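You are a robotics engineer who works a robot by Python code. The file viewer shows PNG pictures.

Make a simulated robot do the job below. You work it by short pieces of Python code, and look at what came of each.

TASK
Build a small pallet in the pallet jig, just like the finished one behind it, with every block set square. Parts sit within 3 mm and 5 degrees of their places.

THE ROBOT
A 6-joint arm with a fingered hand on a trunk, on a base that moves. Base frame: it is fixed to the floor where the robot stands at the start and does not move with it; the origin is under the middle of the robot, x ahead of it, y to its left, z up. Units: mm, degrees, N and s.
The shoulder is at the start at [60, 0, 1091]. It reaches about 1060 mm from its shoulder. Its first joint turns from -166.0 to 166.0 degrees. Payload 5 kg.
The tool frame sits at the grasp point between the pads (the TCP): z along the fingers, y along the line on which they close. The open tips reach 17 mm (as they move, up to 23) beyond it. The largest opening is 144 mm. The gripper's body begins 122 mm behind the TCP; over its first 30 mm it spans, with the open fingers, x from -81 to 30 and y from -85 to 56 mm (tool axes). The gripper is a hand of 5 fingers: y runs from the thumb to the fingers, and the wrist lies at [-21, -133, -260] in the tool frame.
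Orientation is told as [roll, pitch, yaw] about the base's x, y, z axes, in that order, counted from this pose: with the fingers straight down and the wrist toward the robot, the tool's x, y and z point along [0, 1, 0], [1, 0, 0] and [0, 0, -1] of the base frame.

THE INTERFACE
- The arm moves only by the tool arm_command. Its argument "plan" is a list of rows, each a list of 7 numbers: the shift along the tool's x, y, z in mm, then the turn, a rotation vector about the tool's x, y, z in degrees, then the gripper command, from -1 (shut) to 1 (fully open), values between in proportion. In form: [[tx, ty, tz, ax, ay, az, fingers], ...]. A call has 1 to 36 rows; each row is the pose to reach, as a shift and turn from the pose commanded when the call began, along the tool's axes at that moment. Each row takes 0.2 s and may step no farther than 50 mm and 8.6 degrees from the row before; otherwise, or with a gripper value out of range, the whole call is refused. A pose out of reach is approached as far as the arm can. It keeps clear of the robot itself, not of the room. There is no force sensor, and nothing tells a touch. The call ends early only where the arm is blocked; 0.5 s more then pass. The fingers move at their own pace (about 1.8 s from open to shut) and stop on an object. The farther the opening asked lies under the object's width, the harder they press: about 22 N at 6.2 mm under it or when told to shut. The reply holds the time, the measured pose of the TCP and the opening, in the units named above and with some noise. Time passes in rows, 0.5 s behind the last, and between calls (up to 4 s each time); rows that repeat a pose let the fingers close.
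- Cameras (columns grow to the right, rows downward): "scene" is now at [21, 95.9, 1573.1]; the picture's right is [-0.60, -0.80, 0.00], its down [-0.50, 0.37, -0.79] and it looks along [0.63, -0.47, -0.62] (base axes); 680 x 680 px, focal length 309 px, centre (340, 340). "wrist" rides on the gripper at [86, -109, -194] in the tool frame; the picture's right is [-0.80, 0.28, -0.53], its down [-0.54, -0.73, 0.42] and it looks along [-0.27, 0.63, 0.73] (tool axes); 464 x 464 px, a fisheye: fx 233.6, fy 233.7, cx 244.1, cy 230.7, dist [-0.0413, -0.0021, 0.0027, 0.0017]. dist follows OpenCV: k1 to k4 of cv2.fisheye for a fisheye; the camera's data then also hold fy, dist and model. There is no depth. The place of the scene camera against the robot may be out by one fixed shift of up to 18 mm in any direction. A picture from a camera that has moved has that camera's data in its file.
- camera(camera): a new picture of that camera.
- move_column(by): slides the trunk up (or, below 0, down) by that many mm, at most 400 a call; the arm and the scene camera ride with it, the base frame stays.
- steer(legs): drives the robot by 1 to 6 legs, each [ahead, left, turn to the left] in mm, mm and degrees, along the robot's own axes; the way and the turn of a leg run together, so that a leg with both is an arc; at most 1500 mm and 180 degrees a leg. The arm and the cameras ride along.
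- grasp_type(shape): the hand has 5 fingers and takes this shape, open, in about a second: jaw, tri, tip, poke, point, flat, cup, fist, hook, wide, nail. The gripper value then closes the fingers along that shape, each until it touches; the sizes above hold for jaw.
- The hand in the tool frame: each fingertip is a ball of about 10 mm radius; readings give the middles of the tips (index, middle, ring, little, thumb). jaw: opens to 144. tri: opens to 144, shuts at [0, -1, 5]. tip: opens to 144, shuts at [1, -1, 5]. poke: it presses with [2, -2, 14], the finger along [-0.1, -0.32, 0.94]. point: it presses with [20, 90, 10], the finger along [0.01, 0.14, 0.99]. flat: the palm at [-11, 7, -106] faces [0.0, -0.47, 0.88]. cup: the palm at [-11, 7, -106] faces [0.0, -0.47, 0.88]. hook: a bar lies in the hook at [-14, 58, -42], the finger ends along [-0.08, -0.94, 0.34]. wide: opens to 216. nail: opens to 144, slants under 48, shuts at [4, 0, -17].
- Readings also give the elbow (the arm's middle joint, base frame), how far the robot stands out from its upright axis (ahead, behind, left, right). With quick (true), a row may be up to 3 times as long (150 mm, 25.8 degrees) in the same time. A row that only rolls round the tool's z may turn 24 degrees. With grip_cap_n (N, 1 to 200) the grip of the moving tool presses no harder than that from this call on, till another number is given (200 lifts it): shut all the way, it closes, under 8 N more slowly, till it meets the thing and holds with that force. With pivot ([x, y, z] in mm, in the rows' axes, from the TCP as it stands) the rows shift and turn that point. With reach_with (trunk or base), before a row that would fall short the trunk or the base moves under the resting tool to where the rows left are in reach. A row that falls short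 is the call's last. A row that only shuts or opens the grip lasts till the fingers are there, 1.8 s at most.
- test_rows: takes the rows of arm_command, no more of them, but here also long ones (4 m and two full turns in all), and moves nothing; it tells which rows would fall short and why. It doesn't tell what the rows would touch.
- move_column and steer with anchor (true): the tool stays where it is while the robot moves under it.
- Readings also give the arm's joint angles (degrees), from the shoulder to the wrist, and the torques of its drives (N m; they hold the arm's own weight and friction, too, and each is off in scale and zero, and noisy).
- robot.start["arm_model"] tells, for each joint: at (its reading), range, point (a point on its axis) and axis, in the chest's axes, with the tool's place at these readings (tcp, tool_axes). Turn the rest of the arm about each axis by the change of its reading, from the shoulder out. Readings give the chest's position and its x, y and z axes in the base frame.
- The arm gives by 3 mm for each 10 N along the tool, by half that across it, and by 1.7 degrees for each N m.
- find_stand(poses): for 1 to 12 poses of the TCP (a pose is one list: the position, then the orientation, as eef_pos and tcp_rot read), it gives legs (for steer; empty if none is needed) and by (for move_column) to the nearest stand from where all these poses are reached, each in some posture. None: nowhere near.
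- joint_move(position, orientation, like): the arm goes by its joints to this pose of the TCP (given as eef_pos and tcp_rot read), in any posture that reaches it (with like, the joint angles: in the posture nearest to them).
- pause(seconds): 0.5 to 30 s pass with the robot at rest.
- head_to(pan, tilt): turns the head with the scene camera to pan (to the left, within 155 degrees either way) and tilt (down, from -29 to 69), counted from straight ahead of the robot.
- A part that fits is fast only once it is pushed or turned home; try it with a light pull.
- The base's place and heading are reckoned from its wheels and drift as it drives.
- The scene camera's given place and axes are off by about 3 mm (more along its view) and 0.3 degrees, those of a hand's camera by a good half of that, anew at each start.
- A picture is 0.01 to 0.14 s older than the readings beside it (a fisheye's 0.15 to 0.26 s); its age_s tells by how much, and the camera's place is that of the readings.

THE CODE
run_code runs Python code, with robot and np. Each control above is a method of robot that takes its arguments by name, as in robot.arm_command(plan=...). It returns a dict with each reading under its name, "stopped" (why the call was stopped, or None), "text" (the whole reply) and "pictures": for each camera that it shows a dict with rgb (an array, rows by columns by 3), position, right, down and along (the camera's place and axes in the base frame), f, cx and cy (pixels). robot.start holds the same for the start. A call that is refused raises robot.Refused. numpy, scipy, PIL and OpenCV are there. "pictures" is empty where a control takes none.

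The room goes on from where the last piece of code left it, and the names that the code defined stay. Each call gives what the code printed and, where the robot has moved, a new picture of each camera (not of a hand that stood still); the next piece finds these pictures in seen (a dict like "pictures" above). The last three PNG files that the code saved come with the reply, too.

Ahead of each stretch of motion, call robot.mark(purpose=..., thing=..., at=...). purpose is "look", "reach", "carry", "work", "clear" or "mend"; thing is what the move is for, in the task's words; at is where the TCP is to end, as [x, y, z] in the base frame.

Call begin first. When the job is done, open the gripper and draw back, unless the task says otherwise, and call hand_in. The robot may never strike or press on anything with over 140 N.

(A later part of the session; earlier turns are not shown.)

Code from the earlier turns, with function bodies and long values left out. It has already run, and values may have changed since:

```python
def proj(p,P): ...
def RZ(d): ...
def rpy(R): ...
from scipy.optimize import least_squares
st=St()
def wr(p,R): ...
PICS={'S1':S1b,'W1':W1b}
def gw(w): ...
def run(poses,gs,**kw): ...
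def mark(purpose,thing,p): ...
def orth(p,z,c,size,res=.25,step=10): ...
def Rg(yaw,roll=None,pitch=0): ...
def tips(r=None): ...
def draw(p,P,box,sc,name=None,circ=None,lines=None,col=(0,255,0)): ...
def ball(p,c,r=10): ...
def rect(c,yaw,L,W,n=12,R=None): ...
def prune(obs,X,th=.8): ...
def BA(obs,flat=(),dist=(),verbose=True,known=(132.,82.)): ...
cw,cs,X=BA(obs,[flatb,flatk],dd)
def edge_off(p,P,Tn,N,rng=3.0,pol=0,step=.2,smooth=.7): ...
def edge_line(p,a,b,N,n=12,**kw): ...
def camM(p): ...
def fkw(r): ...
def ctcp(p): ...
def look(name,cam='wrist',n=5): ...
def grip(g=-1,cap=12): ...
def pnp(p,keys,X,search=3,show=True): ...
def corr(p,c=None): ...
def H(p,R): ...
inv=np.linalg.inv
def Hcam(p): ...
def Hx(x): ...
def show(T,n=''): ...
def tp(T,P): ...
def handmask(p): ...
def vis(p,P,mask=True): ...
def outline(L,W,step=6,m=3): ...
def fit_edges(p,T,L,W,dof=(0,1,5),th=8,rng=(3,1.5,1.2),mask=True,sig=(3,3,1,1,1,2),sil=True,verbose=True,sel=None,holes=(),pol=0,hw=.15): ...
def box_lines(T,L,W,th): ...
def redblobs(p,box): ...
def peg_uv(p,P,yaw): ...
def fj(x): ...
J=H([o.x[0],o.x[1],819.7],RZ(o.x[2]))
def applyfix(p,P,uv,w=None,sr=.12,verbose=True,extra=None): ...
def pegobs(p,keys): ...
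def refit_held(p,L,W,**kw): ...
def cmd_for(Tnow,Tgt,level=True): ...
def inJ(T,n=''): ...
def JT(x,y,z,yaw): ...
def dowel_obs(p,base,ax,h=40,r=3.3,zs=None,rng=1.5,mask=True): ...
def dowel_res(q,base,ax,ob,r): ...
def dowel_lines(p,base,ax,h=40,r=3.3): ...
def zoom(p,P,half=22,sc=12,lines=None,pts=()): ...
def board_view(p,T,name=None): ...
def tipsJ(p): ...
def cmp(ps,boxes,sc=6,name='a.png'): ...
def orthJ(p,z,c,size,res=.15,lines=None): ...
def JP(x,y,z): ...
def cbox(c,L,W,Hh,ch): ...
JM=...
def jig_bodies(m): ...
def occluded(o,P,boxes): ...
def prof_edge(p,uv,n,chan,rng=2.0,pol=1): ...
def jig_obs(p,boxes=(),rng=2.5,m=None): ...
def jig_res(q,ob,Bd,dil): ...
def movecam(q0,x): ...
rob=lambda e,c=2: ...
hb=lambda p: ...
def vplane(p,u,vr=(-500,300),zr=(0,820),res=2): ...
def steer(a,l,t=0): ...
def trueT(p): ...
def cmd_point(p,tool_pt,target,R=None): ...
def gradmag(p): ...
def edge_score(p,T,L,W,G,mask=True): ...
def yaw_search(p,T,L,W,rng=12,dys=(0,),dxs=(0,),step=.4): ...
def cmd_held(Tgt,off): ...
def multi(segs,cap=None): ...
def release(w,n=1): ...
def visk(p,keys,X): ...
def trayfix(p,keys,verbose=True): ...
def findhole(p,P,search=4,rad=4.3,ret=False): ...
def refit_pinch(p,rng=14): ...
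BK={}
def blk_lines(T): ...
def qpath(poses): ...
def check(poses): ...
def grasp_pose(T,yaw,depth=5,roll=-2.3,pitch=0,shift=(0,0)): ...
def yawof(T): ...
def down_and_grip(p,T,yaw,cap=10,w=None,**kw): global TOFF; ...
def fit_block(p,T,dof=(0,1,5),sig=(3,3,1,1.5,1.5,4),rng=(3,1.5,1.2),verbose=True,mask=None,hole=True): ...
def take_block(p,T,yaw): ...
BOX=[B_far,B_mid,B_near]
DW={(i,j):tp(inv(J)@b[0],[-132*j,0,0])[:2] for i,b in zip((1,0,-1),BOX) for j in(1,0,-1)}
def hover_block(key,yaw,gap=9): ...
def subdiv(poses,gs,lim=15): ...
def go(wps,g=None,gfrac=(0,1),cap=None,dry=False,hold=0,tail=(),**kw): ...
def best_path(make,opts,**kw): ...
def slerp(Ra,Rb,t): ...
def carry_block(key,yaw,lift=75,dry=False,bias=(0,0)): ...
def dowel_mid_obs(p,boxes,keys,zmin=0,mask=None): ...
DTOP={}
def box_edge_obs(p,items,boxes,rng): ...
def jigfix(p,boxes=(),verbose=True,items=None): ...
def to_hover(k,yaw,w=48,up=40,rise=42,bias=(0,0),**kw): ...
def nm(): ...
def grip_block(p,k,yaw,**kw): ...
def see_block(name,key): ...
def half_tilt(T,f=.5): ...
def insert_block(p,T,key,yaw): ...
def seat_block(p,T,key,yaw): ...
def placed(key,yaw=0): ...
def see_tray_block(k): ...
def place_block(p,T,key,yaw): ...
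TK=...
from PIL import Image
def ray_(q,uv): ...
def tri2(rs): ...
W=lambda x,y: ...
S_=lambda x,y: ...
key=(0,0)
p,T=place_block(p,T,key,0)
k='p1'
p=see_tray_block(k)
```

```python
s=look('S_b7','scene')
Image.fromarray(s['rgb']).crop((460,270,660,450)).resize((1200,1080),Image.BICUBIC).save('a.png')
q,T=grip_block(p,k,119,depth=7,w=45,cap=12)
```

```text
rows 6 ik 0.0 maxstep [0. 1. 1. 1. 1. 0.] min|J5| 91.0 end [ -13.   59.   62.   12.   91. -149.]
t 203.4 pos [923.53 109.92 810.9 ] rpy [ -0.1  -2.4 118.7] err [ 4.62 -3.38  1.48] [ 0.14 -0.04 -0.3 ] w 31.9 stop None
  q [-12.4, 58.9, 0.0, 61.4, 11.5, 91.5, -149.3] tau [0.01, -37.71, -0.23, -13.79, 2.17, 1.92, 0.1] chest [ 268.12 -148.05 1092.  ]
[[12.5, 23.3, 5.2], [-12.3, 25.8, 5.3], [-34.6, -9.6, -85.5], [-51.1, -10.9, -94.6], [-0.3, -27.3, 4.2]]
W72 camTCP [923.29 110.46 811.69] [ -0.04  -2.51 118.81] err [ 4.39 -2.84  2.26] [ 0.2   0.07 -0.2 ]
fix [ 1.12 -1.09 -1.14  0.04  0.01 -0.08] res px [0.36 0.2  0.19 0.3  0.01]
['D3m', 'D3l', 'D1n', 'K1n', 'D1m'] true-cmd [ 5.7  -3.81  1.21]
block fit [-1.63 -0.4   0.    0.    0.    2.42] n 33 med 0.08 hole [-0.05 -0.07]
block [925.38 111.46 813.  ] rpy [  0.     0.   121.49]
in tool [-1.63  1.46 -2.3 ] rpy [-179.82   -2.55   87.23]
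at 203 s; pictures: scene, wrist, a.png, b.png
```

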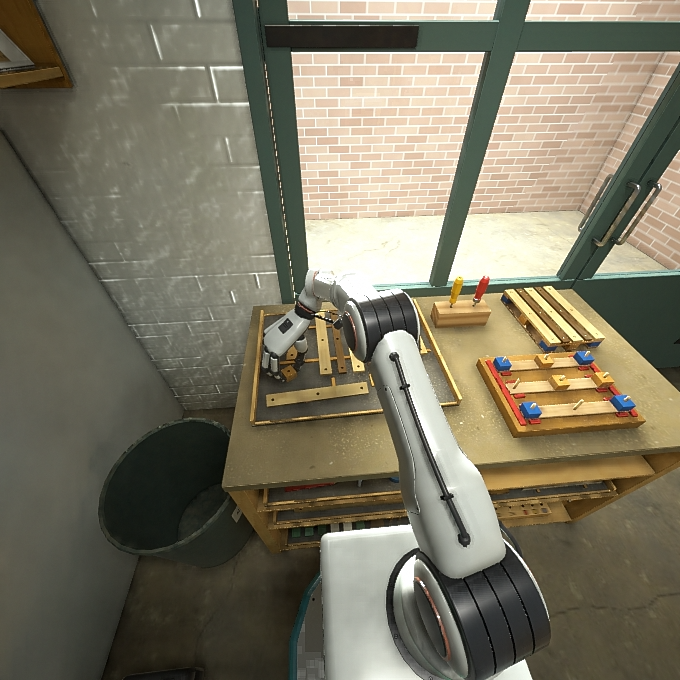

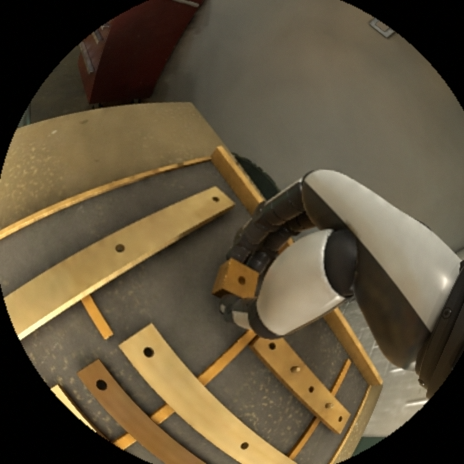

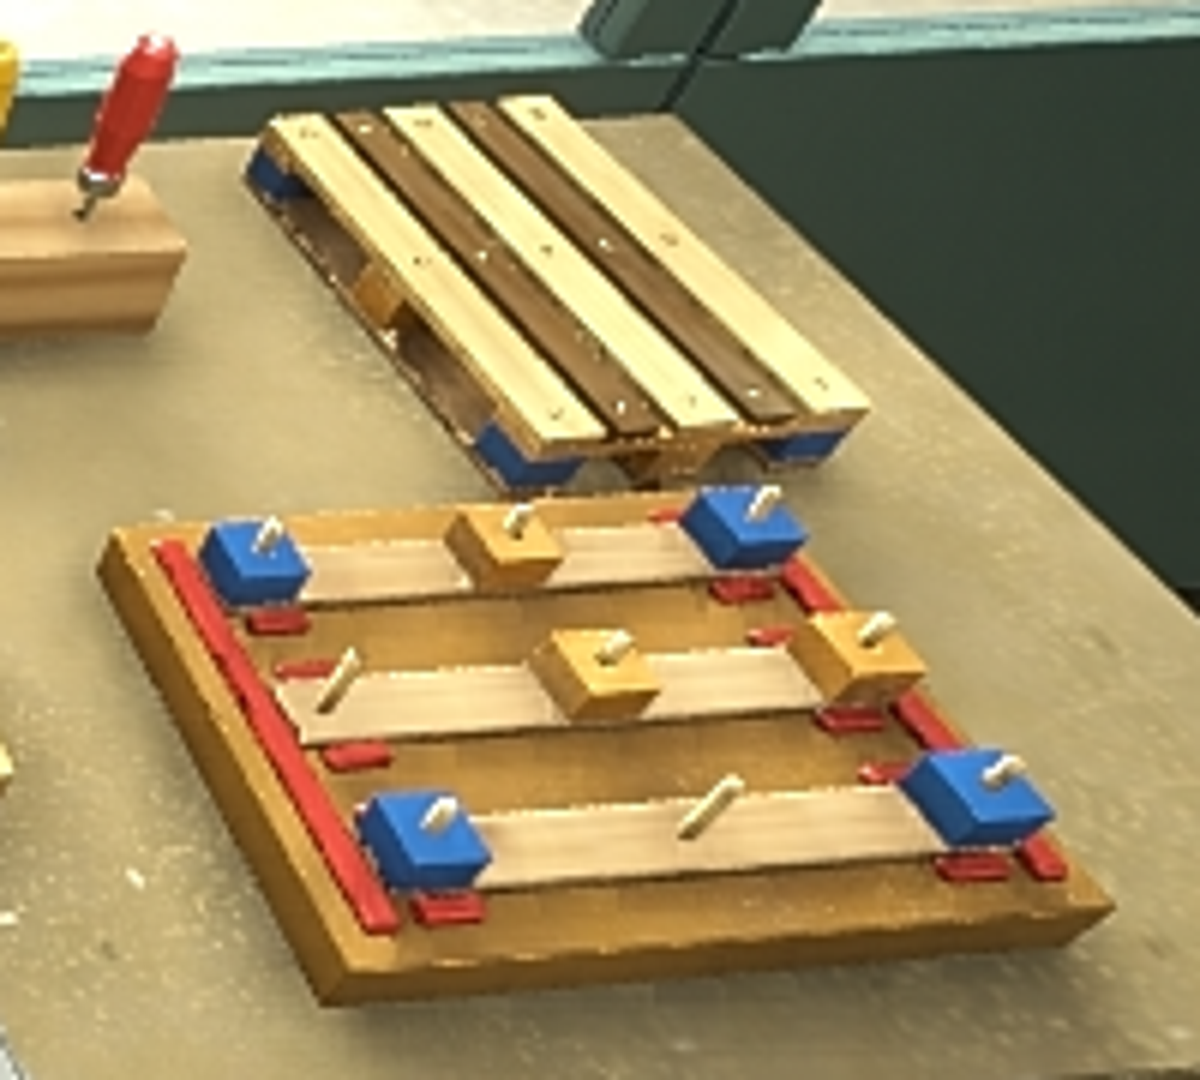

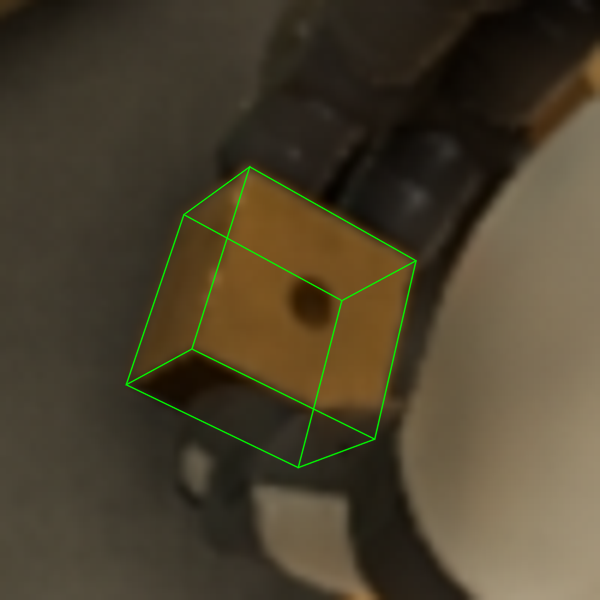

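```python
key=(0,1);carry_block(key,0);p,T=see_block(nm(),key)
```

```text
rows 22 ik 0.0 maxstep [4. 6. 9. 4. 5. 4.] min|J5| 40.0 end [  52.   24.  108.   49.   40. -106.]
t 208.6 pos [ 783.23 -545.26  898.7 ] rpy [ 0.  -2.6 -3.5] err [ 1.55 -3.61 -1.23] [ 0.05 -0.05  0.16] w 32.1 stop None
  q [51.9, 24.0, 0.0, 107.8, 48.1, 39.8, -105.2] tau [-0.08, -28.39, -0.36, -14.43, 1.48, 0.57, 0.24] chest [ 268.07 -149.95 1090.2 ]
W73 camTCP [ 783.73 -544.27  899.15] [-0.12 -2.58 -3.55] err [ 2.05 -2.62 -0.78] [-0.07 -0.03  0.1 ]
block fit [ 0.38 -0.52  0.15  0.59  0.8   2.13] n 35 med 0.26 hole [-0.21 -0.01]
jigfix [-0.92  0.67 -1.89  0.05 -0.01 -0.02] [(96, 0.2), (14, 0.13), (167, 0.22)] sd [0.34 0.25 0.43] true-cmd [ 1.14 -1.81 -2.71]
block [  1.56 128.6   80.04] rpy [0.58 0.75 2.23]
bottom hole - dowel [ 1.24 -2.77  7.95] [[11.9, 24.4, 6.3], [-11.9, 25.8, 5.5], [-36.0, -5.6, -92.8], [-52.4, -8.1, -101.0], [0.9, -26.8, 4.5]]
at 209 s; pictures: scene, wrist, a.png
```

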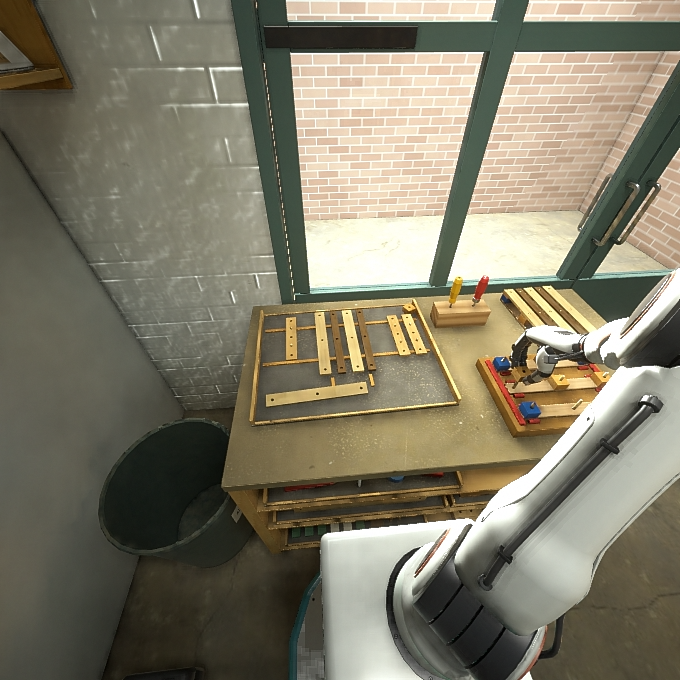

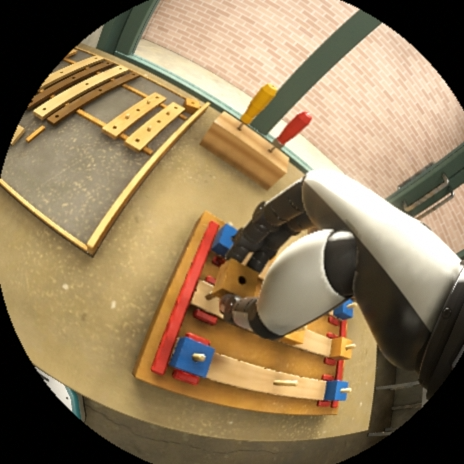

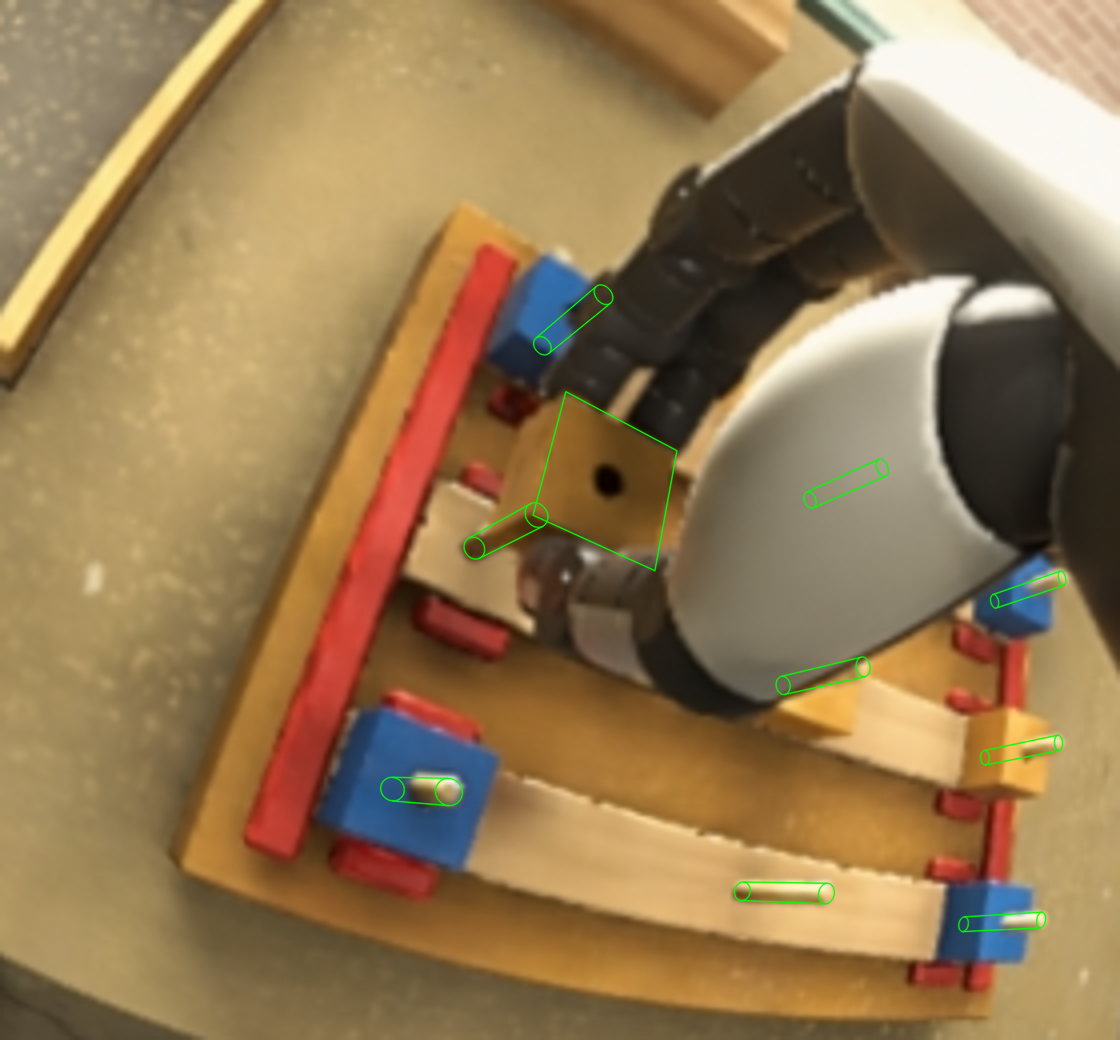

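```python
p,T=place_block(p,T,key,0)
```

```text
rows 4 ik 0.0 maxstep [0. 1. 2. 2. 2. 0.] min|J5| 37.0 end [  52.   23.  111.   52.   37. -106.]
t 209.5 pos [ 780.44 -540.88  894.3 ] rpy [ 0.2 -2.6 -5.9] err [-0.04 -2.24 -0.15] [ 0.54  0.3  -0.01] w 30.5 stop None
  q [51.7, 23.3, 0.0, 109.8, 51.2, 37.2, -105.1] tau [0.56, -27.34, -0.02, -14.84, 1.38, 0.68, 0.16] chest [ 268.1  -150.04 1090.2 ]
W74 camTCP [ 781.33 -538.69  893.48] [ 0.12 -2.82 -5.94] err [ 0.85 -0.04 -0.97] [ 0.44  0.08 -0.05]
block fit [-0.19  0.    0.08  0.05  0.16  0.04] n 33 med 0.25 hole [-0.09  0.05]
jigfix [-0.54  0.78 -1.33  0.02 -0.01 -0.03] [(92, 0.17), (14, 0.13), (153, 0.18)] sd [0.34 0.24 0.45] true-cmd [ 0.28  0.75 -2.32]
block [ -1.23 134.6   74.88] rpy [ 0.23 -0.12 -2.26]
bottom hole - dowel [-1.18  3.09  2.78] [[12.2, 23.7, 4.8], [-11.9, 25.8, 5.5], [-36.0, -5.6, -92.8], [-52.4, -8.1, -101.0], [0.6, -28.9, 3.2]]
Traceback (most recent call last):
  File "code96", line 1, in <module>
    p,T=place_block(p,T,key,0)
        ~~~~~~~~~~~^^^^^^^^^^^
  File "code71", line 5, in place_block
    assert np.hypot(*st.err[:2])<2.2 and st.err[2]>-1
           ^^^^^^^^^^^^^^^^^^^^^^^^^^^^^^^^^^^^^^^^^^
AssertionError
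at 210 s; pictures: scene, wrist, a.png
```

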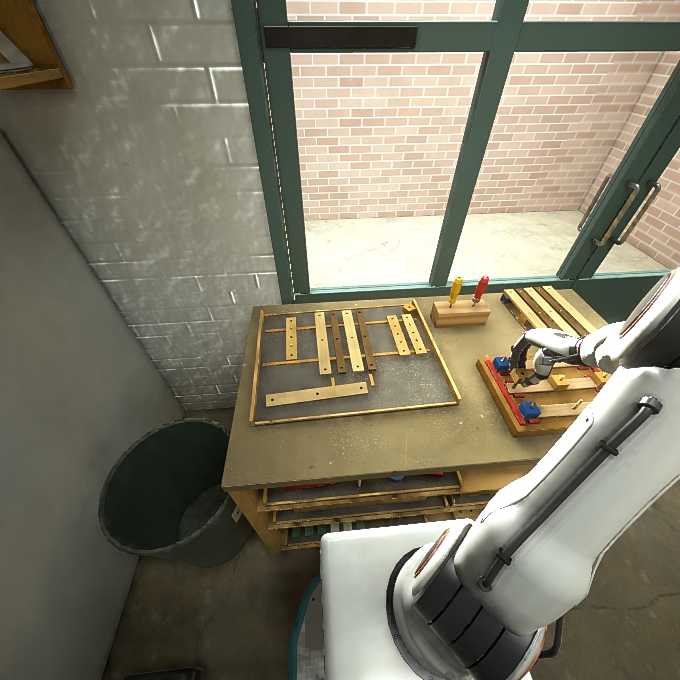

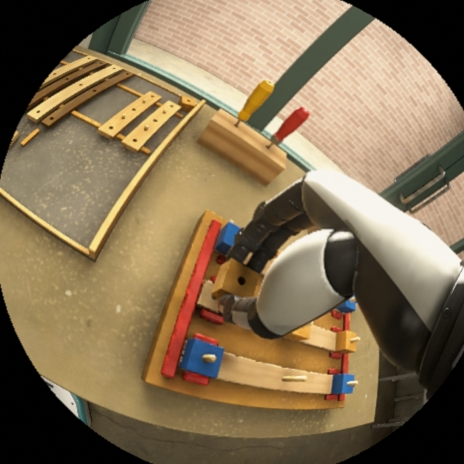

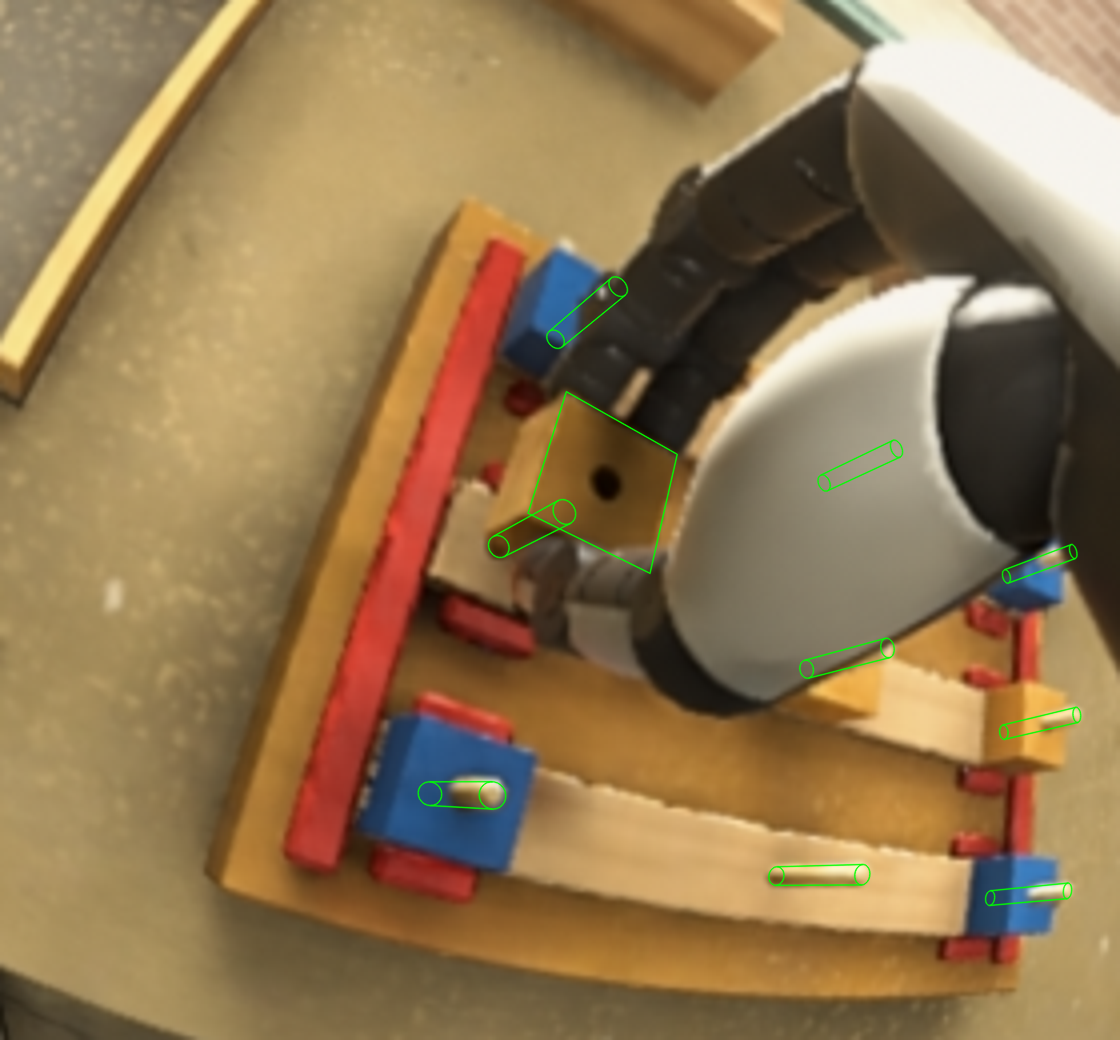

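```python
JM0=np.array([.7,1.2])
def settle(p,T,w=.5):
    """pose the held part is expected to settle at, as the arm's offset returns to its mean"""
    off=(trueT(p)[:3,3]-p['cmd'][0])[:2];T=T.copy();T[:2,3]+=w*(JM0-off);return T
def place_block(p,T,key,yaw,w=.7):
    go([cmd_for(half_tilt(settle(p,T,w)),hover_block(key,yaw,2.5))],vmax=4.5,ease=False,hold=2)
    p,T=see_block(nm(),key)
    assert np.hypot(*st.err[:2])<2.2 and st.err[2]>-1
    p,T=insert_block(p,settle(p,T,.4),key,yaw)
    assert st.err[2]<-5 and np.hypot(*st.err[:2])<2
    return seat_block(p,T,key,yaw)
p,T=place_block(p,T,key,0,w=.4)
```

```text
rows 4 ik 0.0 maxstep [0. 1. 2. 3. 2. 1.] min|J5| 34.0 end [  51.   22.  113.   56.   34. -107.]
t 210.4 pos [ 780.24 -540.21  890.6 ] rpy [-0.5 -3.2 -8.3] err [ 0.67 -3.38  1.65] [ 0.08  0.15 -0.22] w 30.5 stop None
  q [51.2, 22.7, 0.0, 111.7, 55.2, 34.1, -105.5] tau [-0.37, -25.76, -0.34, -13.16, 1.01, 0.42, 0.05] chest [ 267.94 -149.88 1090.2 ]
W75 camTCP [ 781.4  -538.99  891.65] [-0.37 -3.37 -8.35] err [ 1.84 -2.16  2.7 ] [ 0.18 -0.04 -0.26]
block fit [-0.03 -0.33  0.16 -0.1   0.4   0.49] n 33 med 0.22 hole [-0.08  0.08]
jigfix [-0.75  1.85 -2.4   0.1   0.02 -0.04] [(88, 0.19), (12, 0.28), (151, 0.18)] sd [0.35 0.23 0.45] true-cmd [ 0.94 -0.05  0.1 ]
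block [ -1.47 135.23  71.9 ] rpy [-0.37 -0.36 -4.26]
bottom hole - dowel [-1.33  3.47 -0.2 ] [[12.2, 23.7, 4.8], [-11.9, 25.8, 5.5], [-36.0, -5.6, -92.8], [-52.4, -8.1, -101.0], [0.3, -27.0, 3.6]]
Traceback (most recent call last):
  File "code97", line 12, in <module>
    p,T=place_block(p,T,key,0,w=.4)
        ~~~~~~~~~~~^^^^^^^^^^^^^^^^
  File "code97", line 8, in place_block
    assert np.hypot(*st.err[:2])<2.2 and st.err[2]>-1
           ^^^^^^^^^^^^^^^^^^^^^^^^^^^^^^^^^^^^^^^^^^
AssertionError
at 210 s; pictures: scene, wrist, a.png
```

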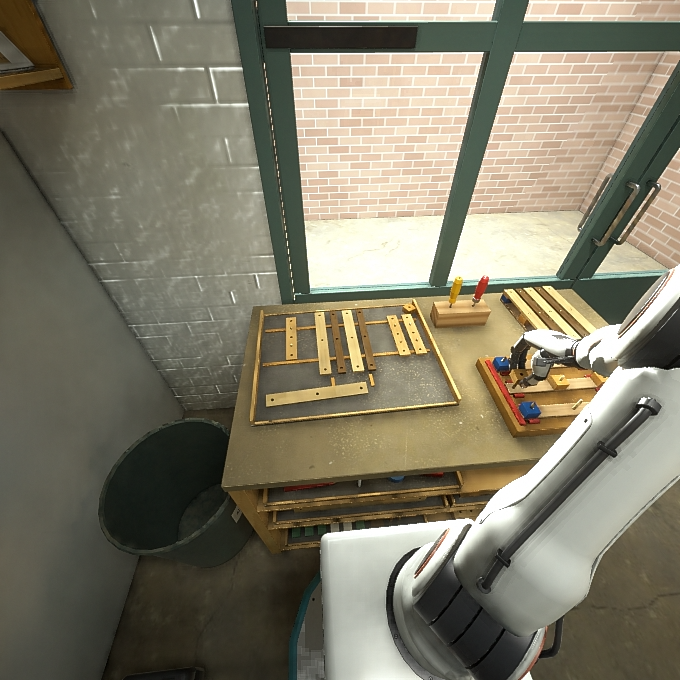

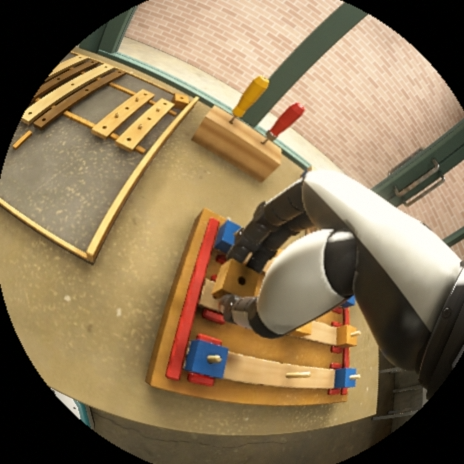

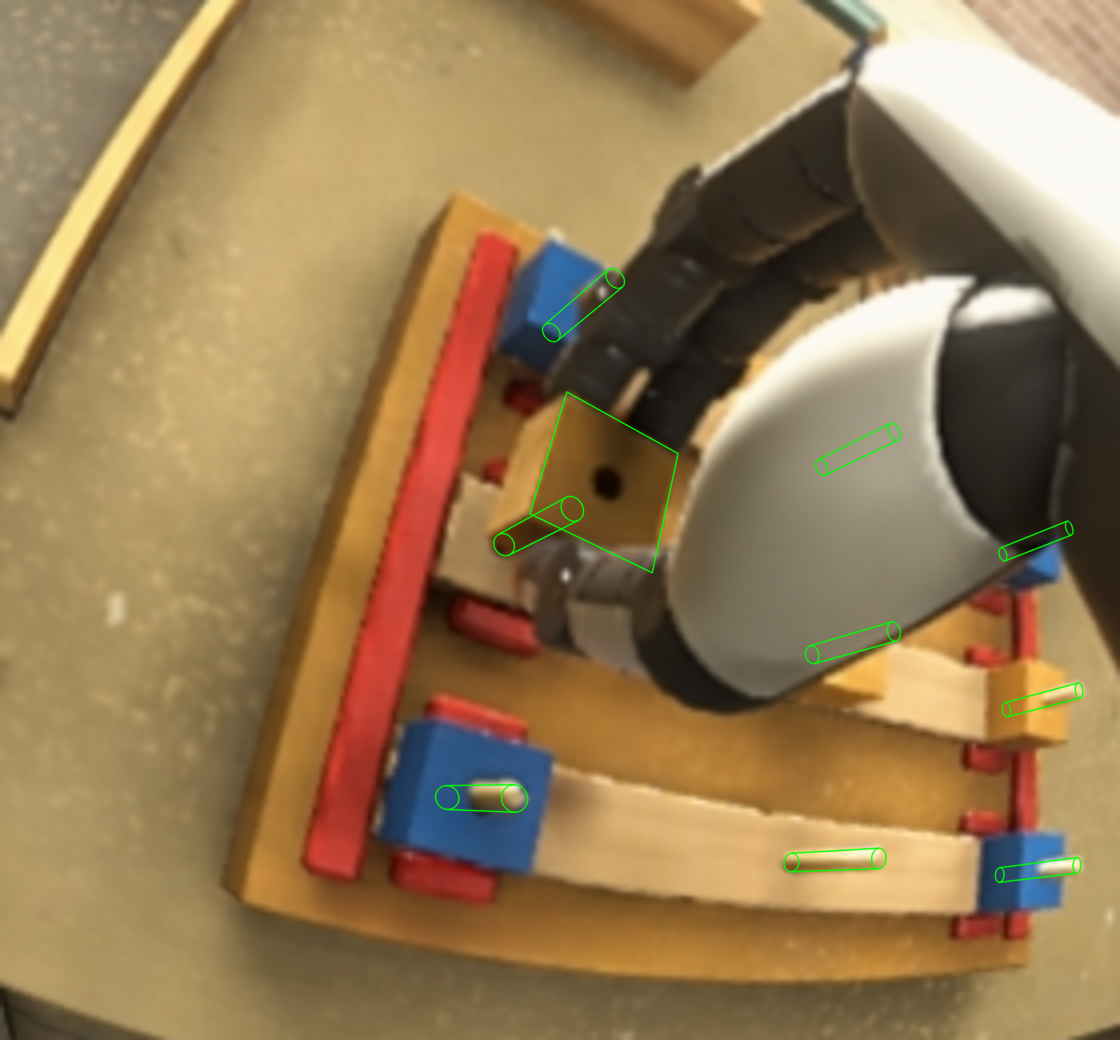

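```python
p=PICS['W75'];T=Hcam(p)@st.held;inJ(T,'now')
off=trueT(p)[:3,3]-p['cmd'][0];T2=settle(p,T,.4);T2[2,3]+=-2.-off[2]
pe,Re=cmd_for(half_tilt(T2),hover_block(key,0,2.5));print(pe-st.p,rpy(Re))
mark('mend','plain block',pe)
run([(st.p+[0,0,4.5],st.R),(pe,Re),(pe,Re),(pe,Re)],[-1]*4)
p,T=see_block(nm(),key)
```

```text
now [ -1.47 135.23  71.9 ] rpy [-0.37 -0.36 -4.26]
[ 1.32 -4.22  4.81] [-0.38 -3.17 -3.82]
t 211.3 pos [ 782.17 -543.81  893.3 ] rpy [ 0.  -3.2 -3.9] err [ 1.28 -2.76 -0.46] [ 0.38 -0.06 -0.05] w 30.0 stop None
  q [52.1, 24.0, 0.0, 109.0, 50.8, 39.1, -107.5] tau [0.15, -27.16, -0.65, -15.01, 1.54, 0.8, 0.1] chest [ 268.13 -150.14 1090.1 ]
W76 camTCP [ 781.86 -541.42  892.78] [ 0.03 -3.19 -3.84] err [ 0.98 -0.37 -0.99] [ 0.4  -0.05  0.01]
block fit [-0.17 -0.17  0.05  0.08 -0.03  0.6 ] n 33 med 0.2 hole [-0.21  0.04]
jigfix [-0.75  3.06  0.09 -0.1  -0.01 -0.33] [(93, 0.19), (18, 0.07), (160, 0.21)] sd [0.34 0.24 0.45] true-cmd [-0.28  1.72 -0.7 ]
block [ -1.32 133.03  75.79] rpy [ 0.02 -0.68  0.1 ]
bottom hole - dowel [-1.04  1.44  3.69] [[12.2, 23.7, 4.8], [-11.9, 25.8, 5.5], [-36.0, -5.6, -92.8], [-52.4, -8.1, -101.0], [0.3, -27.0, 3.6]]
at 211 s; pictures: scene, wrist, a.png
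```

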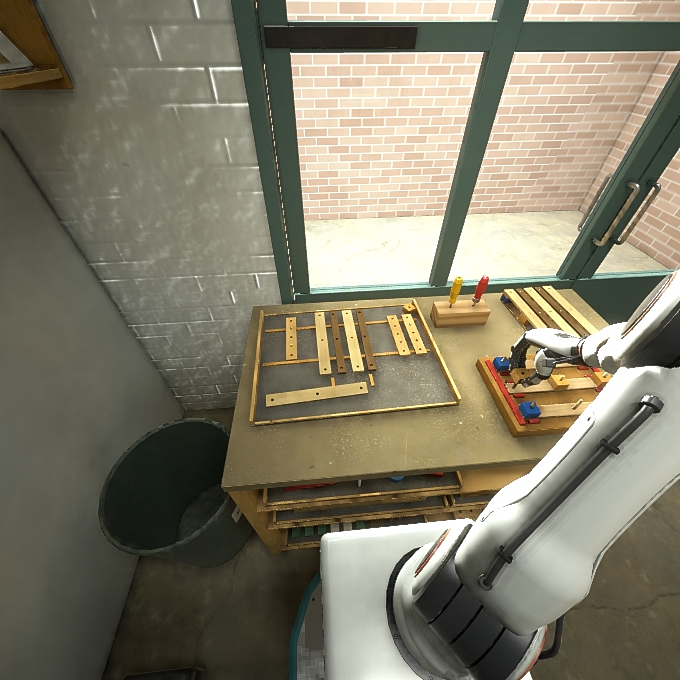

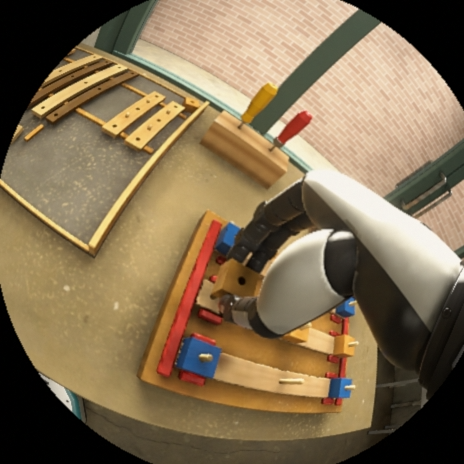

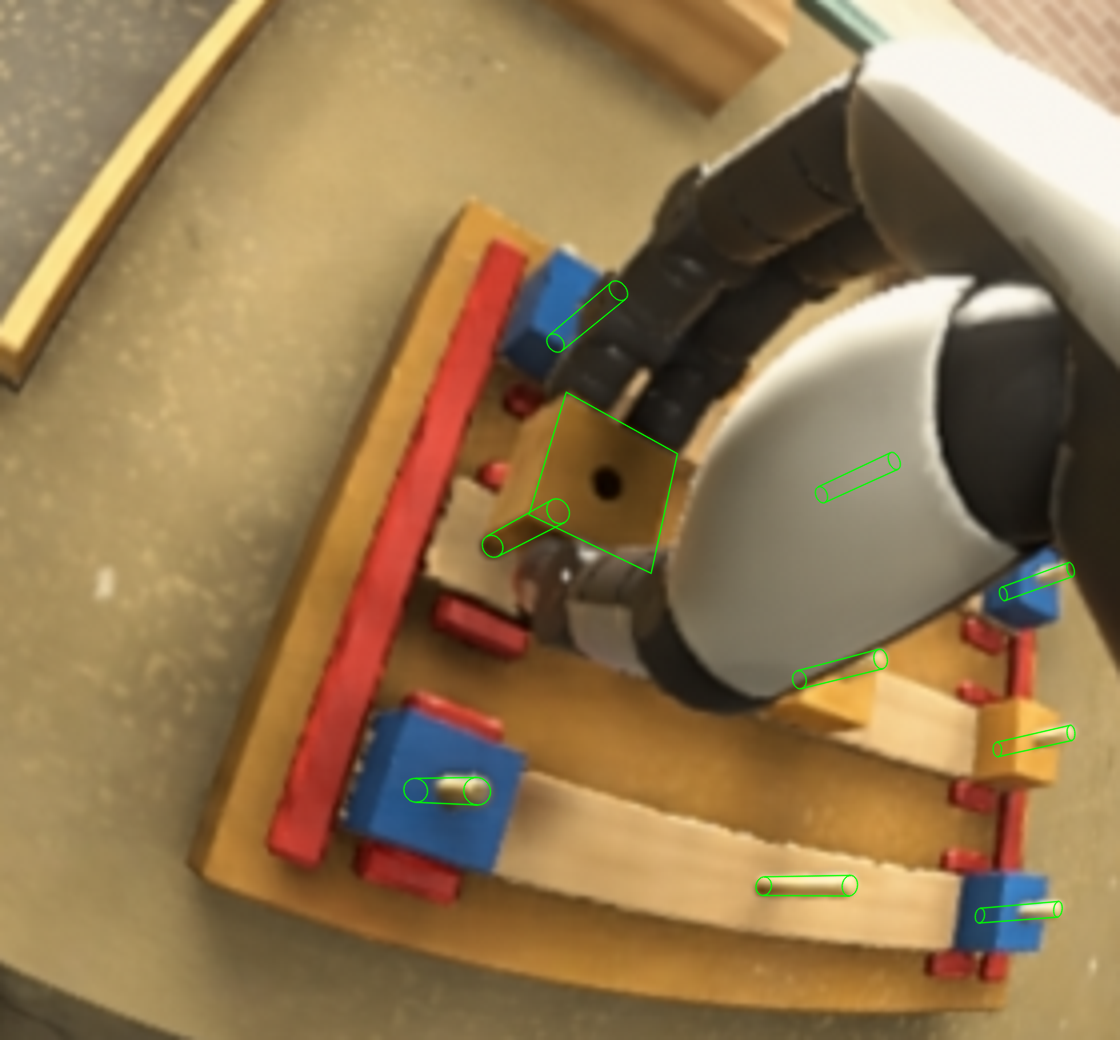

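```python
p,T=see_block(nm(),key)
```

```text
W77 camTCP [ 781.86 -541.42  892.78] [ 0.03 -3.19 -3.84] err [ 0.98 -0.37 -0.99] [ 0.4  -0.05  0.01]
block fit [-0.16 -0.17  0.04  0.1  -0.06  0.57] n 33 med 0.21 hole [-0.21  0.04]
jigfix [-0.77  3.08  0.15 -0.1  -0.01 -0.33] [(93, 0.19), (16, 0.09), (160, 0.21)] sd [0.34 0.24 0.45] true-cmd [-0.29  1.73 -0.64]
block [ -1.32 133.03  75.84] rpy [ 0.04 -0.71  0.07]
bottom hole - dowel [-1.02  1.45  3.75] [[12.2, 23.7, 4.8], [-11.9, 25.8, 5.5], [-36.0, -5.6, -92.8], [-52.4, -8.1, -101.0], [0.3, -27.0, 3.6]]
at 211 s; pictures: a.png
```

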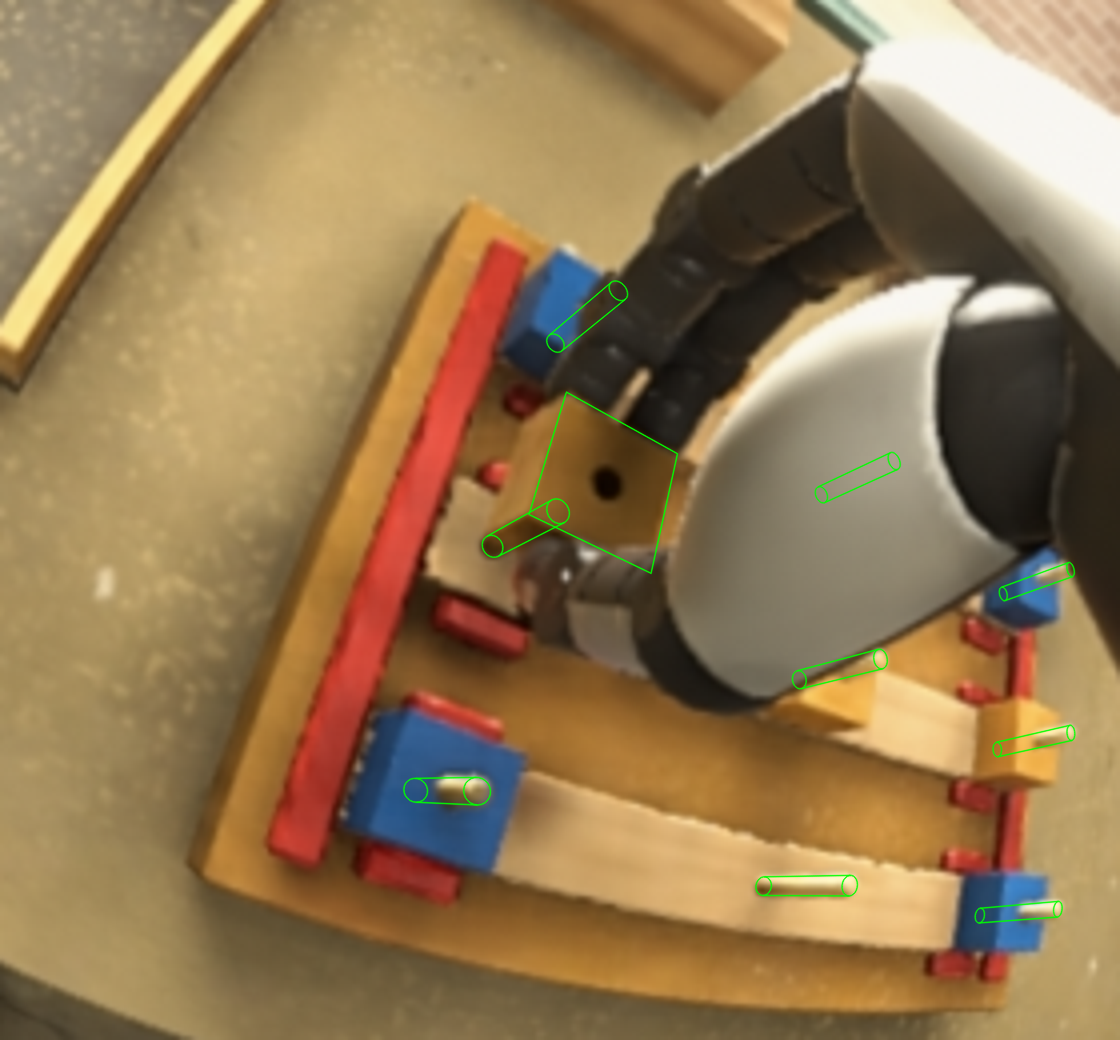

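```python
mark('carry','plain block',st.p-[0,0,44]);JM0=np.array([.6,.9])
p,T=insert_block(p,settle(p,T,.7),key,0)
if st.err[2]<-5 and np.hypot(*st.err[:2])<2: p,T=seat_block(p,T,key,0)
```

```text
t 213.0 pos [ 783.45 -544.25  881.  ] rpy [-0.4 -2.9 -4. ] err [ 2.05 -2.33 -0.02] [ 0.01 -0.09 -0.11] w 30.4 stop None
  q [51.9, 25.4, 0.0, 109.0, 53.0, 37.8, -109.4] tau [-0.21, -27.71, 0.19, -14.8, 1.4, 0.76, 0.17] chest [ 268.1  -150.04 1090.2 ]
W78 camTCP [ 784.88 -542.23  881.21] [-0.38 -3.1  -3.96] err [ 3.48 -0.31  0.19] [ 0.02 -0.29 -0.07]
block fit [ 0.06 -0.4   0.08  1.47  0.54  1.57] n 33 med 0.23 hole [-0.03  0.05]
jigfix [-2.54  0.87 -2.45  0.06  0.02 -0.04] [(93, 0.21), (15, 0.2), (159, 0.21)] sd [0.32 0.22 0.43] true-cmd [ 0.81  0.68 -2.4 ]
block [  0.55 130.91  61.39] rpy [1.18 0.02 1.21]
bottom hole - dowel [  0.53  -0.19 -10.7 ] [[12.1, 23.7, 5.9], [-11.9, 25.8, 5.5], [-36.0, -5.6, -92.8], [-52.4, -8.1, -101.0], [0.3, -27.0, 3.6]]
t 214.5 pos [ 783.31 -543.46  848.6 ] rpy [-0.8 -3.  -5.2] err [ 2.42 -2.02  0.39] [ 0.19 -0.15 -0.12] w 31.6 stop None
  q [51.6, 28.4, 0.0, 110.1, 60.5, 34.2, -114.8] tau [0.11, -26.37, -0.53, -12.45, 0.9, 0.61, 0.04] chest [ 268.07 -149.95 1090.2 ]
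W79 camTCP [ 783.89 -542.3   849.48] [-0.68 -2.92 -5.34] err [ 3.   -0.87  1.27] [ 0.32 -0.08 -0.26]
jigfix [-1.22  1.75 -2.3   0.   -0.01  0.05] [(80, 0.13), (13, 0.23), (128, 0.23)] sd [0.28 0.19 0.42] true-cmd [ 1.9   0.98 -1.  ]
no slip [  1.08 131.7   29.99] rpy [ 0.83  0.2  -0.09]
block fit [ 0.83  0.8   0.41  0.    0.   -0.46] n 33 med 0.48 hole [0.1 0.1]
seated [  0.83 132.4   30.51] rpy [ 0.    0.   -0.56]
at 214 s; pictures: scene, wrist, a.png
```

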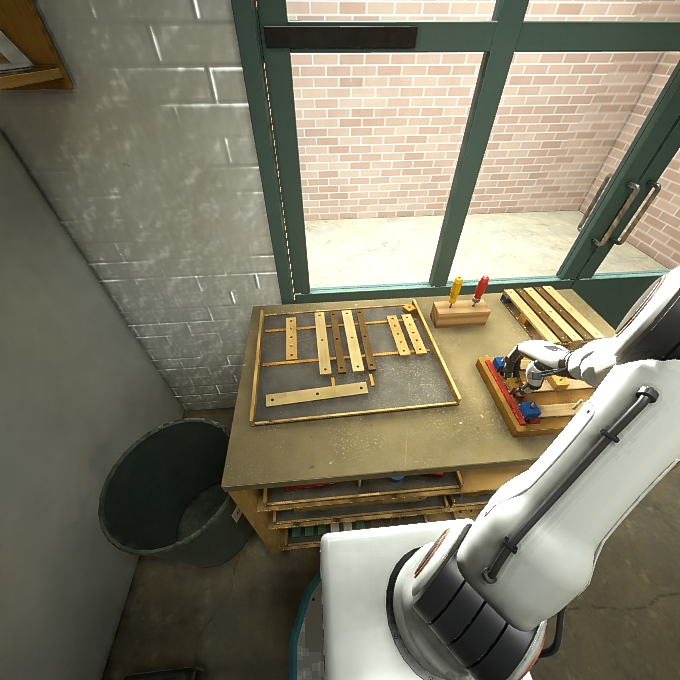

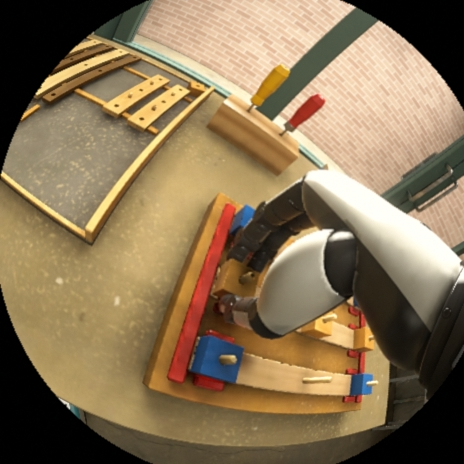

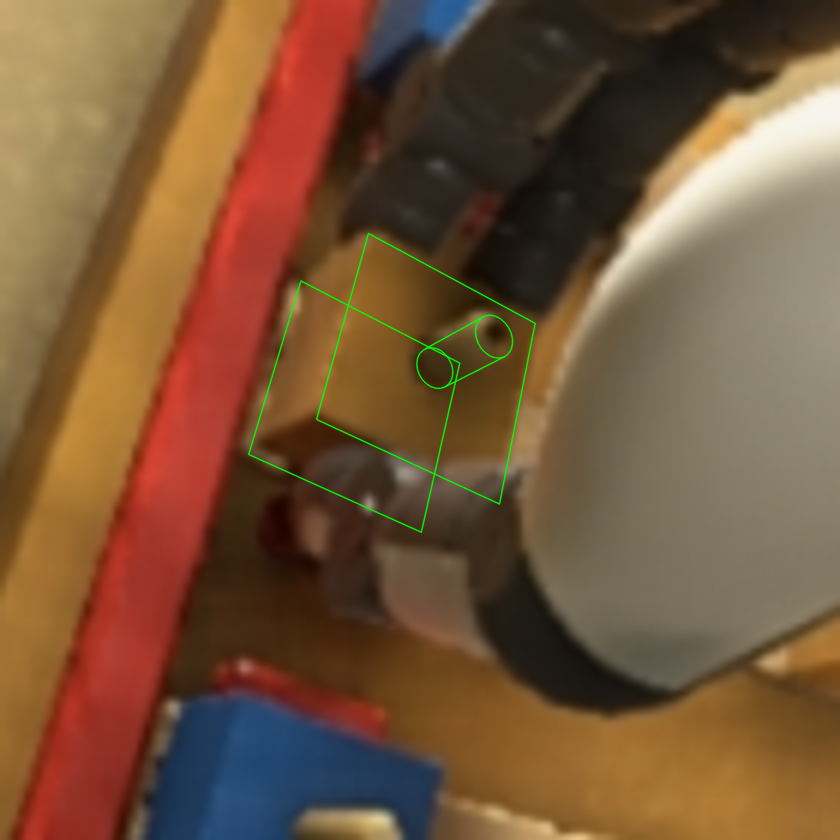

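```python
placed(key)
print(DTOP,[k for k in X])
```

```text
{(1, -1): 24, (1, 1): 24, (-1, 1): 24, (1, 0): 24, (-1, -1): 24, (0, -1): 24, (0, 0): 24, (0, 1): 24} ['D3l', 'D3m', 'D3r', 'D1n', 'D1m', 'K1n', 'K1m', 'D2n', 'D2m', 'D2f', 'K2n', 'K2m', 'K2f', 'C1n', 'C2n', 'C2m', 'C2f', 'C3n', 'C3m', 'C3f', 'p1', 'b1', 'b2', 'p2', 'p3', 'p4', 'b3', 'b4', 'p5', 'D1f', 'K1f', 'C1f', 'C1m']
at 214 s; pictures: none, as the robot has not moved
```

```python
def refine_DW(names,heldbox=None,apply=True,zmin=0):
    Bd=jig_bodies(JM);D=[]
    for n in names:
        p=PICS[n];bx=BOX+([heldbox(p)] if heldbox else []);q0=corr({k:v for k,v in p.items() if k!='fix'})
        ob=jig_obs(p,bx,1.5);de={k:dowel_mid_obs(p,bx,[k],zmin=zmin) for k in DW};be=[box_edge_obs(p,[BOX[i]],bx,1.4) for i in range(3)]
        D.append((p,q0,ob,de,be))
    row={int(round(tp(inv(J),BOX[i][0][:3,3])[0]/82)):i for i in range(3)}
    def Tb(i,y): 
        C=JT(82*i,0,0,0);return C@H([y[0],y[1],0],RZ(np.degrees(y[2]/132)))@inv(C)
    def f(x,det=False):
        R=[];Ts={i:Tb(i,x[3*(i+1):3*(i+2)]) for i in(-1,0,1)};dd={k:[] for k in DW}
        for j,(p,q0,ob,de,be) in enumerate(D):
            c=x[9+6*j:15+6*j];q=movecam(q0,c);R+=[rob(jig_res(q,ob,Bd,JM['dil'])/.4),(c[:3]-[-.7,1,-1.3])/1.3,(c[3:]-[0,0,-.03])/.08]
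            for k,e in de.items():
                if len(e[0]):r_=((proj(q,tp(Ts[k[0]],e[0]))-e[1])*e[2]).sum(1);R.append(rob(r_/.35));dd[k]+=list(r_)
            for i in(-1,0,1):
                e=be[row[i]]
                if len(e[0]):R.append(rob(((proj(q,tp(Ts[i],e[0]))-e[1])*e[2]).sum(1)/.9))
        if det:return dd,Ts
        return np.concatenate(R+[x[:9]/1.])
    x0=np.r_[np.zeros(9),np.concatenate([d[0]['fix'] for d in D])];o=least_squares(f,x0);dd,Ts=f(o.x,True)
    print(o.x[:9].reshape(3,3),np.sqrt(np.diag(inv(o.jac.T@o.jac)))[:9].round(2));print({k:(len(v),np.round(np.median(v),2)) for k,v in dd.items() if v})
    if apply:
        for k in DW: DW[k]=tp(inv(J)@Ts[k[0]]@J,[*DW[k],0])[:2]
        for i in(-1,0,1): b=BOX[row[i]];BOX[row[i]]=(Ts[i]@b[0],)+b[1:]
        for j,d in enumerate(D):d[0]['fix']=o.x[9+6*j:15+6*j]
    return o.x
hb=lambda p:(Hcam(p)@st.held,36,36,24)
for b in BOX[:3]:inJ(b[0],'board')
x=refine_DW(['W62','W63','W64','W68','W69','W70','W74','W78','W79'],hb,apply=False)
```

```text
board [82.2  0.3  6.6] rpy [  0.   0. -90.]
board [ 0.  -0.4  6.6] rpy [  0.   0. -90.]
board [-82.2   0.    6.6] rpy [  0.   0. -90.]
[[ 0.26  0.69 -0.38]
 [-0.07 -0.1   0.07]
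 [ 0.31 -0.33  0.08]] [0.06 0.15 0.08 0.1  0.17 0.16 0.16 0.13 0.24]
{(1, 1): (17, np.float64(0.09)), (1, 0): (9, np.float64(-0.16)), (0, 1): (13, np.float64(-0.0)), (0, 0): (4, np.float64(-0.45)), (0, -1): (4, np.float64(0.26)), (-1, 1): (18, np.float64(-0.3)), (-1, 0): (65, np.float64(-0.03)), (-1, -1): (19, np.float64(0.05))}
at 214 s; pictures: none, as the robot has not moved
```

```python
x=refine_DW(['W62','W63','W64','W68','W69','W70','W74','W78','W79'],hb,apply=True)
def holesT(k,span):
    a,b,c=X[k+'n'],X[k+'m'],X[k+'f'];d=c-a
    return H((a+b+c)/3,RZ(np.degrees(np.arctan2(d[1],d[0]))))
for k in('C2','C3'):BK[k]=holesT(k,82);show(BK[k],k);print([X[k+s] for s in 'nmf'])
TOFF=np.array([3.,0,0]);pe,Re=grasp_pose(BK['C3'],-90,depth=3,shift=(0,1));print(pe,wr(pe,Re))
ph=pe+[0,0,32]
mk=lambda f:[(st.p+[0,0,40],st.R),(np.array([900,-450,915.]),slerp(st.R,Re,f)),(ph+[-35,-5,30],slerp(st.R,Re,.92)),(ph,Re)]
for f in(.1,.2,.3,.45,.6): go(mk(f),blend=1.2,hold=2,dry=True)
```

```text
[[ 0.26  0.69 -0.38]
 [-0.07 -0.1   0.07]
 [ 0.31 -0.33  0.08]] [0.06 0.15 0.08 0.1  0.17 0.16 0.16 0.13 0.24]
{(1, 1): (17, np.float64(0.09)), (1, 0): (9, np.float64(-0.16)), (0, 1): (13, np.float64(-0.0)), (0, 0): (4, np.float64(-0.45)), (0, -1): (4, np.float64(0.26)), (-1, 1): (18, np.float64(-0.3)), (-1, 0): (65, np.float64(-0.03)), (-1, -1): (19, np.float64(0.05))}
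C2 [1063.6  -270.56  805.05] rpy [0.   0.   0.66]
[array([ 981.55, -271.56,  804.99]), array([1063.59, -270.44,  805.02]), array([1145.64, -269.68,  805.14])]
C3 [1064.52 -326.61  805.07] rpy [0.   0.   0.76]
[array([ 982.5 , -327.75,  805.09]), array([1064.49, -326.51,  804.97]), array([1146.55, -325.56,  805.15])]
[1061.52 -328.11  807.09] 713.8514589161879
rows 25 ik 0.0 maxstep [ 5.  7. 11. 14.  9. 17.] min|J5| 10.0 end [  2.  60.  55. -66.  82.  81.]
rows 26 ik 0.0 maxstep [ 5.  7. 11. 12.  9. 14.] min|J5| 11.0 end [  2.  60.  55. -66.  82.  81.]
rows 25 ik 0.0 maxstep [ 6.  7. 11. 14.  9. 16.] min|J5| 10.0 end [  2.  60.  55. -66.  82.  81.]
rows 26 ik 0.0 maxstep [ 5.  7. 11. 12. 10. 16.] min|J5| 8.0 end [  2.  60.  55. -66.  82.  81.]
rows 26 ik 0.0 maxstep [ 5.  8. 11. 14. 10. 15.] min|J5| 7.0 end [  2.  60.  55. -66.  82.  81.]
at 214 s; pictures: none, as the robot has not moved
```

```python
release(48);st.thing='cross board';mark('reach',st.thing,pe)
mk=lambda o:[(st.p+[0,0,42],st.R),(np.array([o[1],o[3],o[2]]),slerp(st.R,Re,o[0])),(ph+[-25,-3,32],slerp(st.R,Re,.92)),(ph,Re)]
opts=[(f,u,z,v) for f in(.1,.25,.4) for u,v in((900,-450),(950,-440),(980,-420)) for z in(915,940)]
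w=best_path(mk,opts,blend=1.2);print(w[1][0],rpy(w[1][1]))
r=go(w,blend=1.2,hold=2,g=gw(39),gfrac=(.4,.85))
p=look(nm());trayfix(p,TK);print(r['fingertips'])
Image.fromarray(orth(p,805,(1090,-310),(280,180),.28)).save('a.png')
```

```text
t 216.0 pos [ 782.8  -543.82  847.4 ] rpy [-0.8 -3.  -5.2] err [ 1.91 -2.39 -0.81] [ 0.19 -0.15 -0.12] w 47.3 stop None
  q [51.6, 28.4, 0.0, 110.2, 60.8, 34.2, -115.3] tau [0.16, -29.02, -0.68, -14.22, 1.39, 0.92, 0.08] chest [ 268.1  -150.04 1090.2 ]
[ 980 -420  940] [ -0.88  -2.88 -13.56]
rows 27 ik 0.0 maxstep [ 5.  6.  9. 11.  8. 14.] min|J5| 18.0 end [  2.  60.  55. -66.  82.  81.]
t 222.2 pos [1064.06 -329.92  837.9 ] rpy [  0.1  -2.5 -90. ] err [ 2.55 -1.82 -1.19] [-0.2 -0.1  0. ] w 39.5 stop None
  q [2.4, 60.2, 0.0, 54.9, -66.1, 81.7, 81.2] tau [-0.37, -39.63, -0.26, -14.96, -2.23, -0.4, -0.01] chest [ 268.85 -147.72 1090.3 ]
W80 camTCP [1065.04 -329.77  838.65] [  0.08  -2.48 -90.15] err [ 3.52 -1.66 -0.45] [-0.18 -0.08 -0.14]
fix [ 2.21  2.17  0.16  0.01 -0.03 -0.03] res px [0.11 0.04 0.08 0.09]
['C2n', 'C2m', 'C2f', 'C3f'] true-cmd [ 5.76  0.6  -0.33]
[[11.3, 29.6, 6.6], [-12.3, 30.1, 5.8], [-34.6, -9.8, -79.9], [-51.7, -11.0, -87.9], [-0.1, -31.6, 4.4]]
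at 222 s; pictures: scene, wrist, a.png
```

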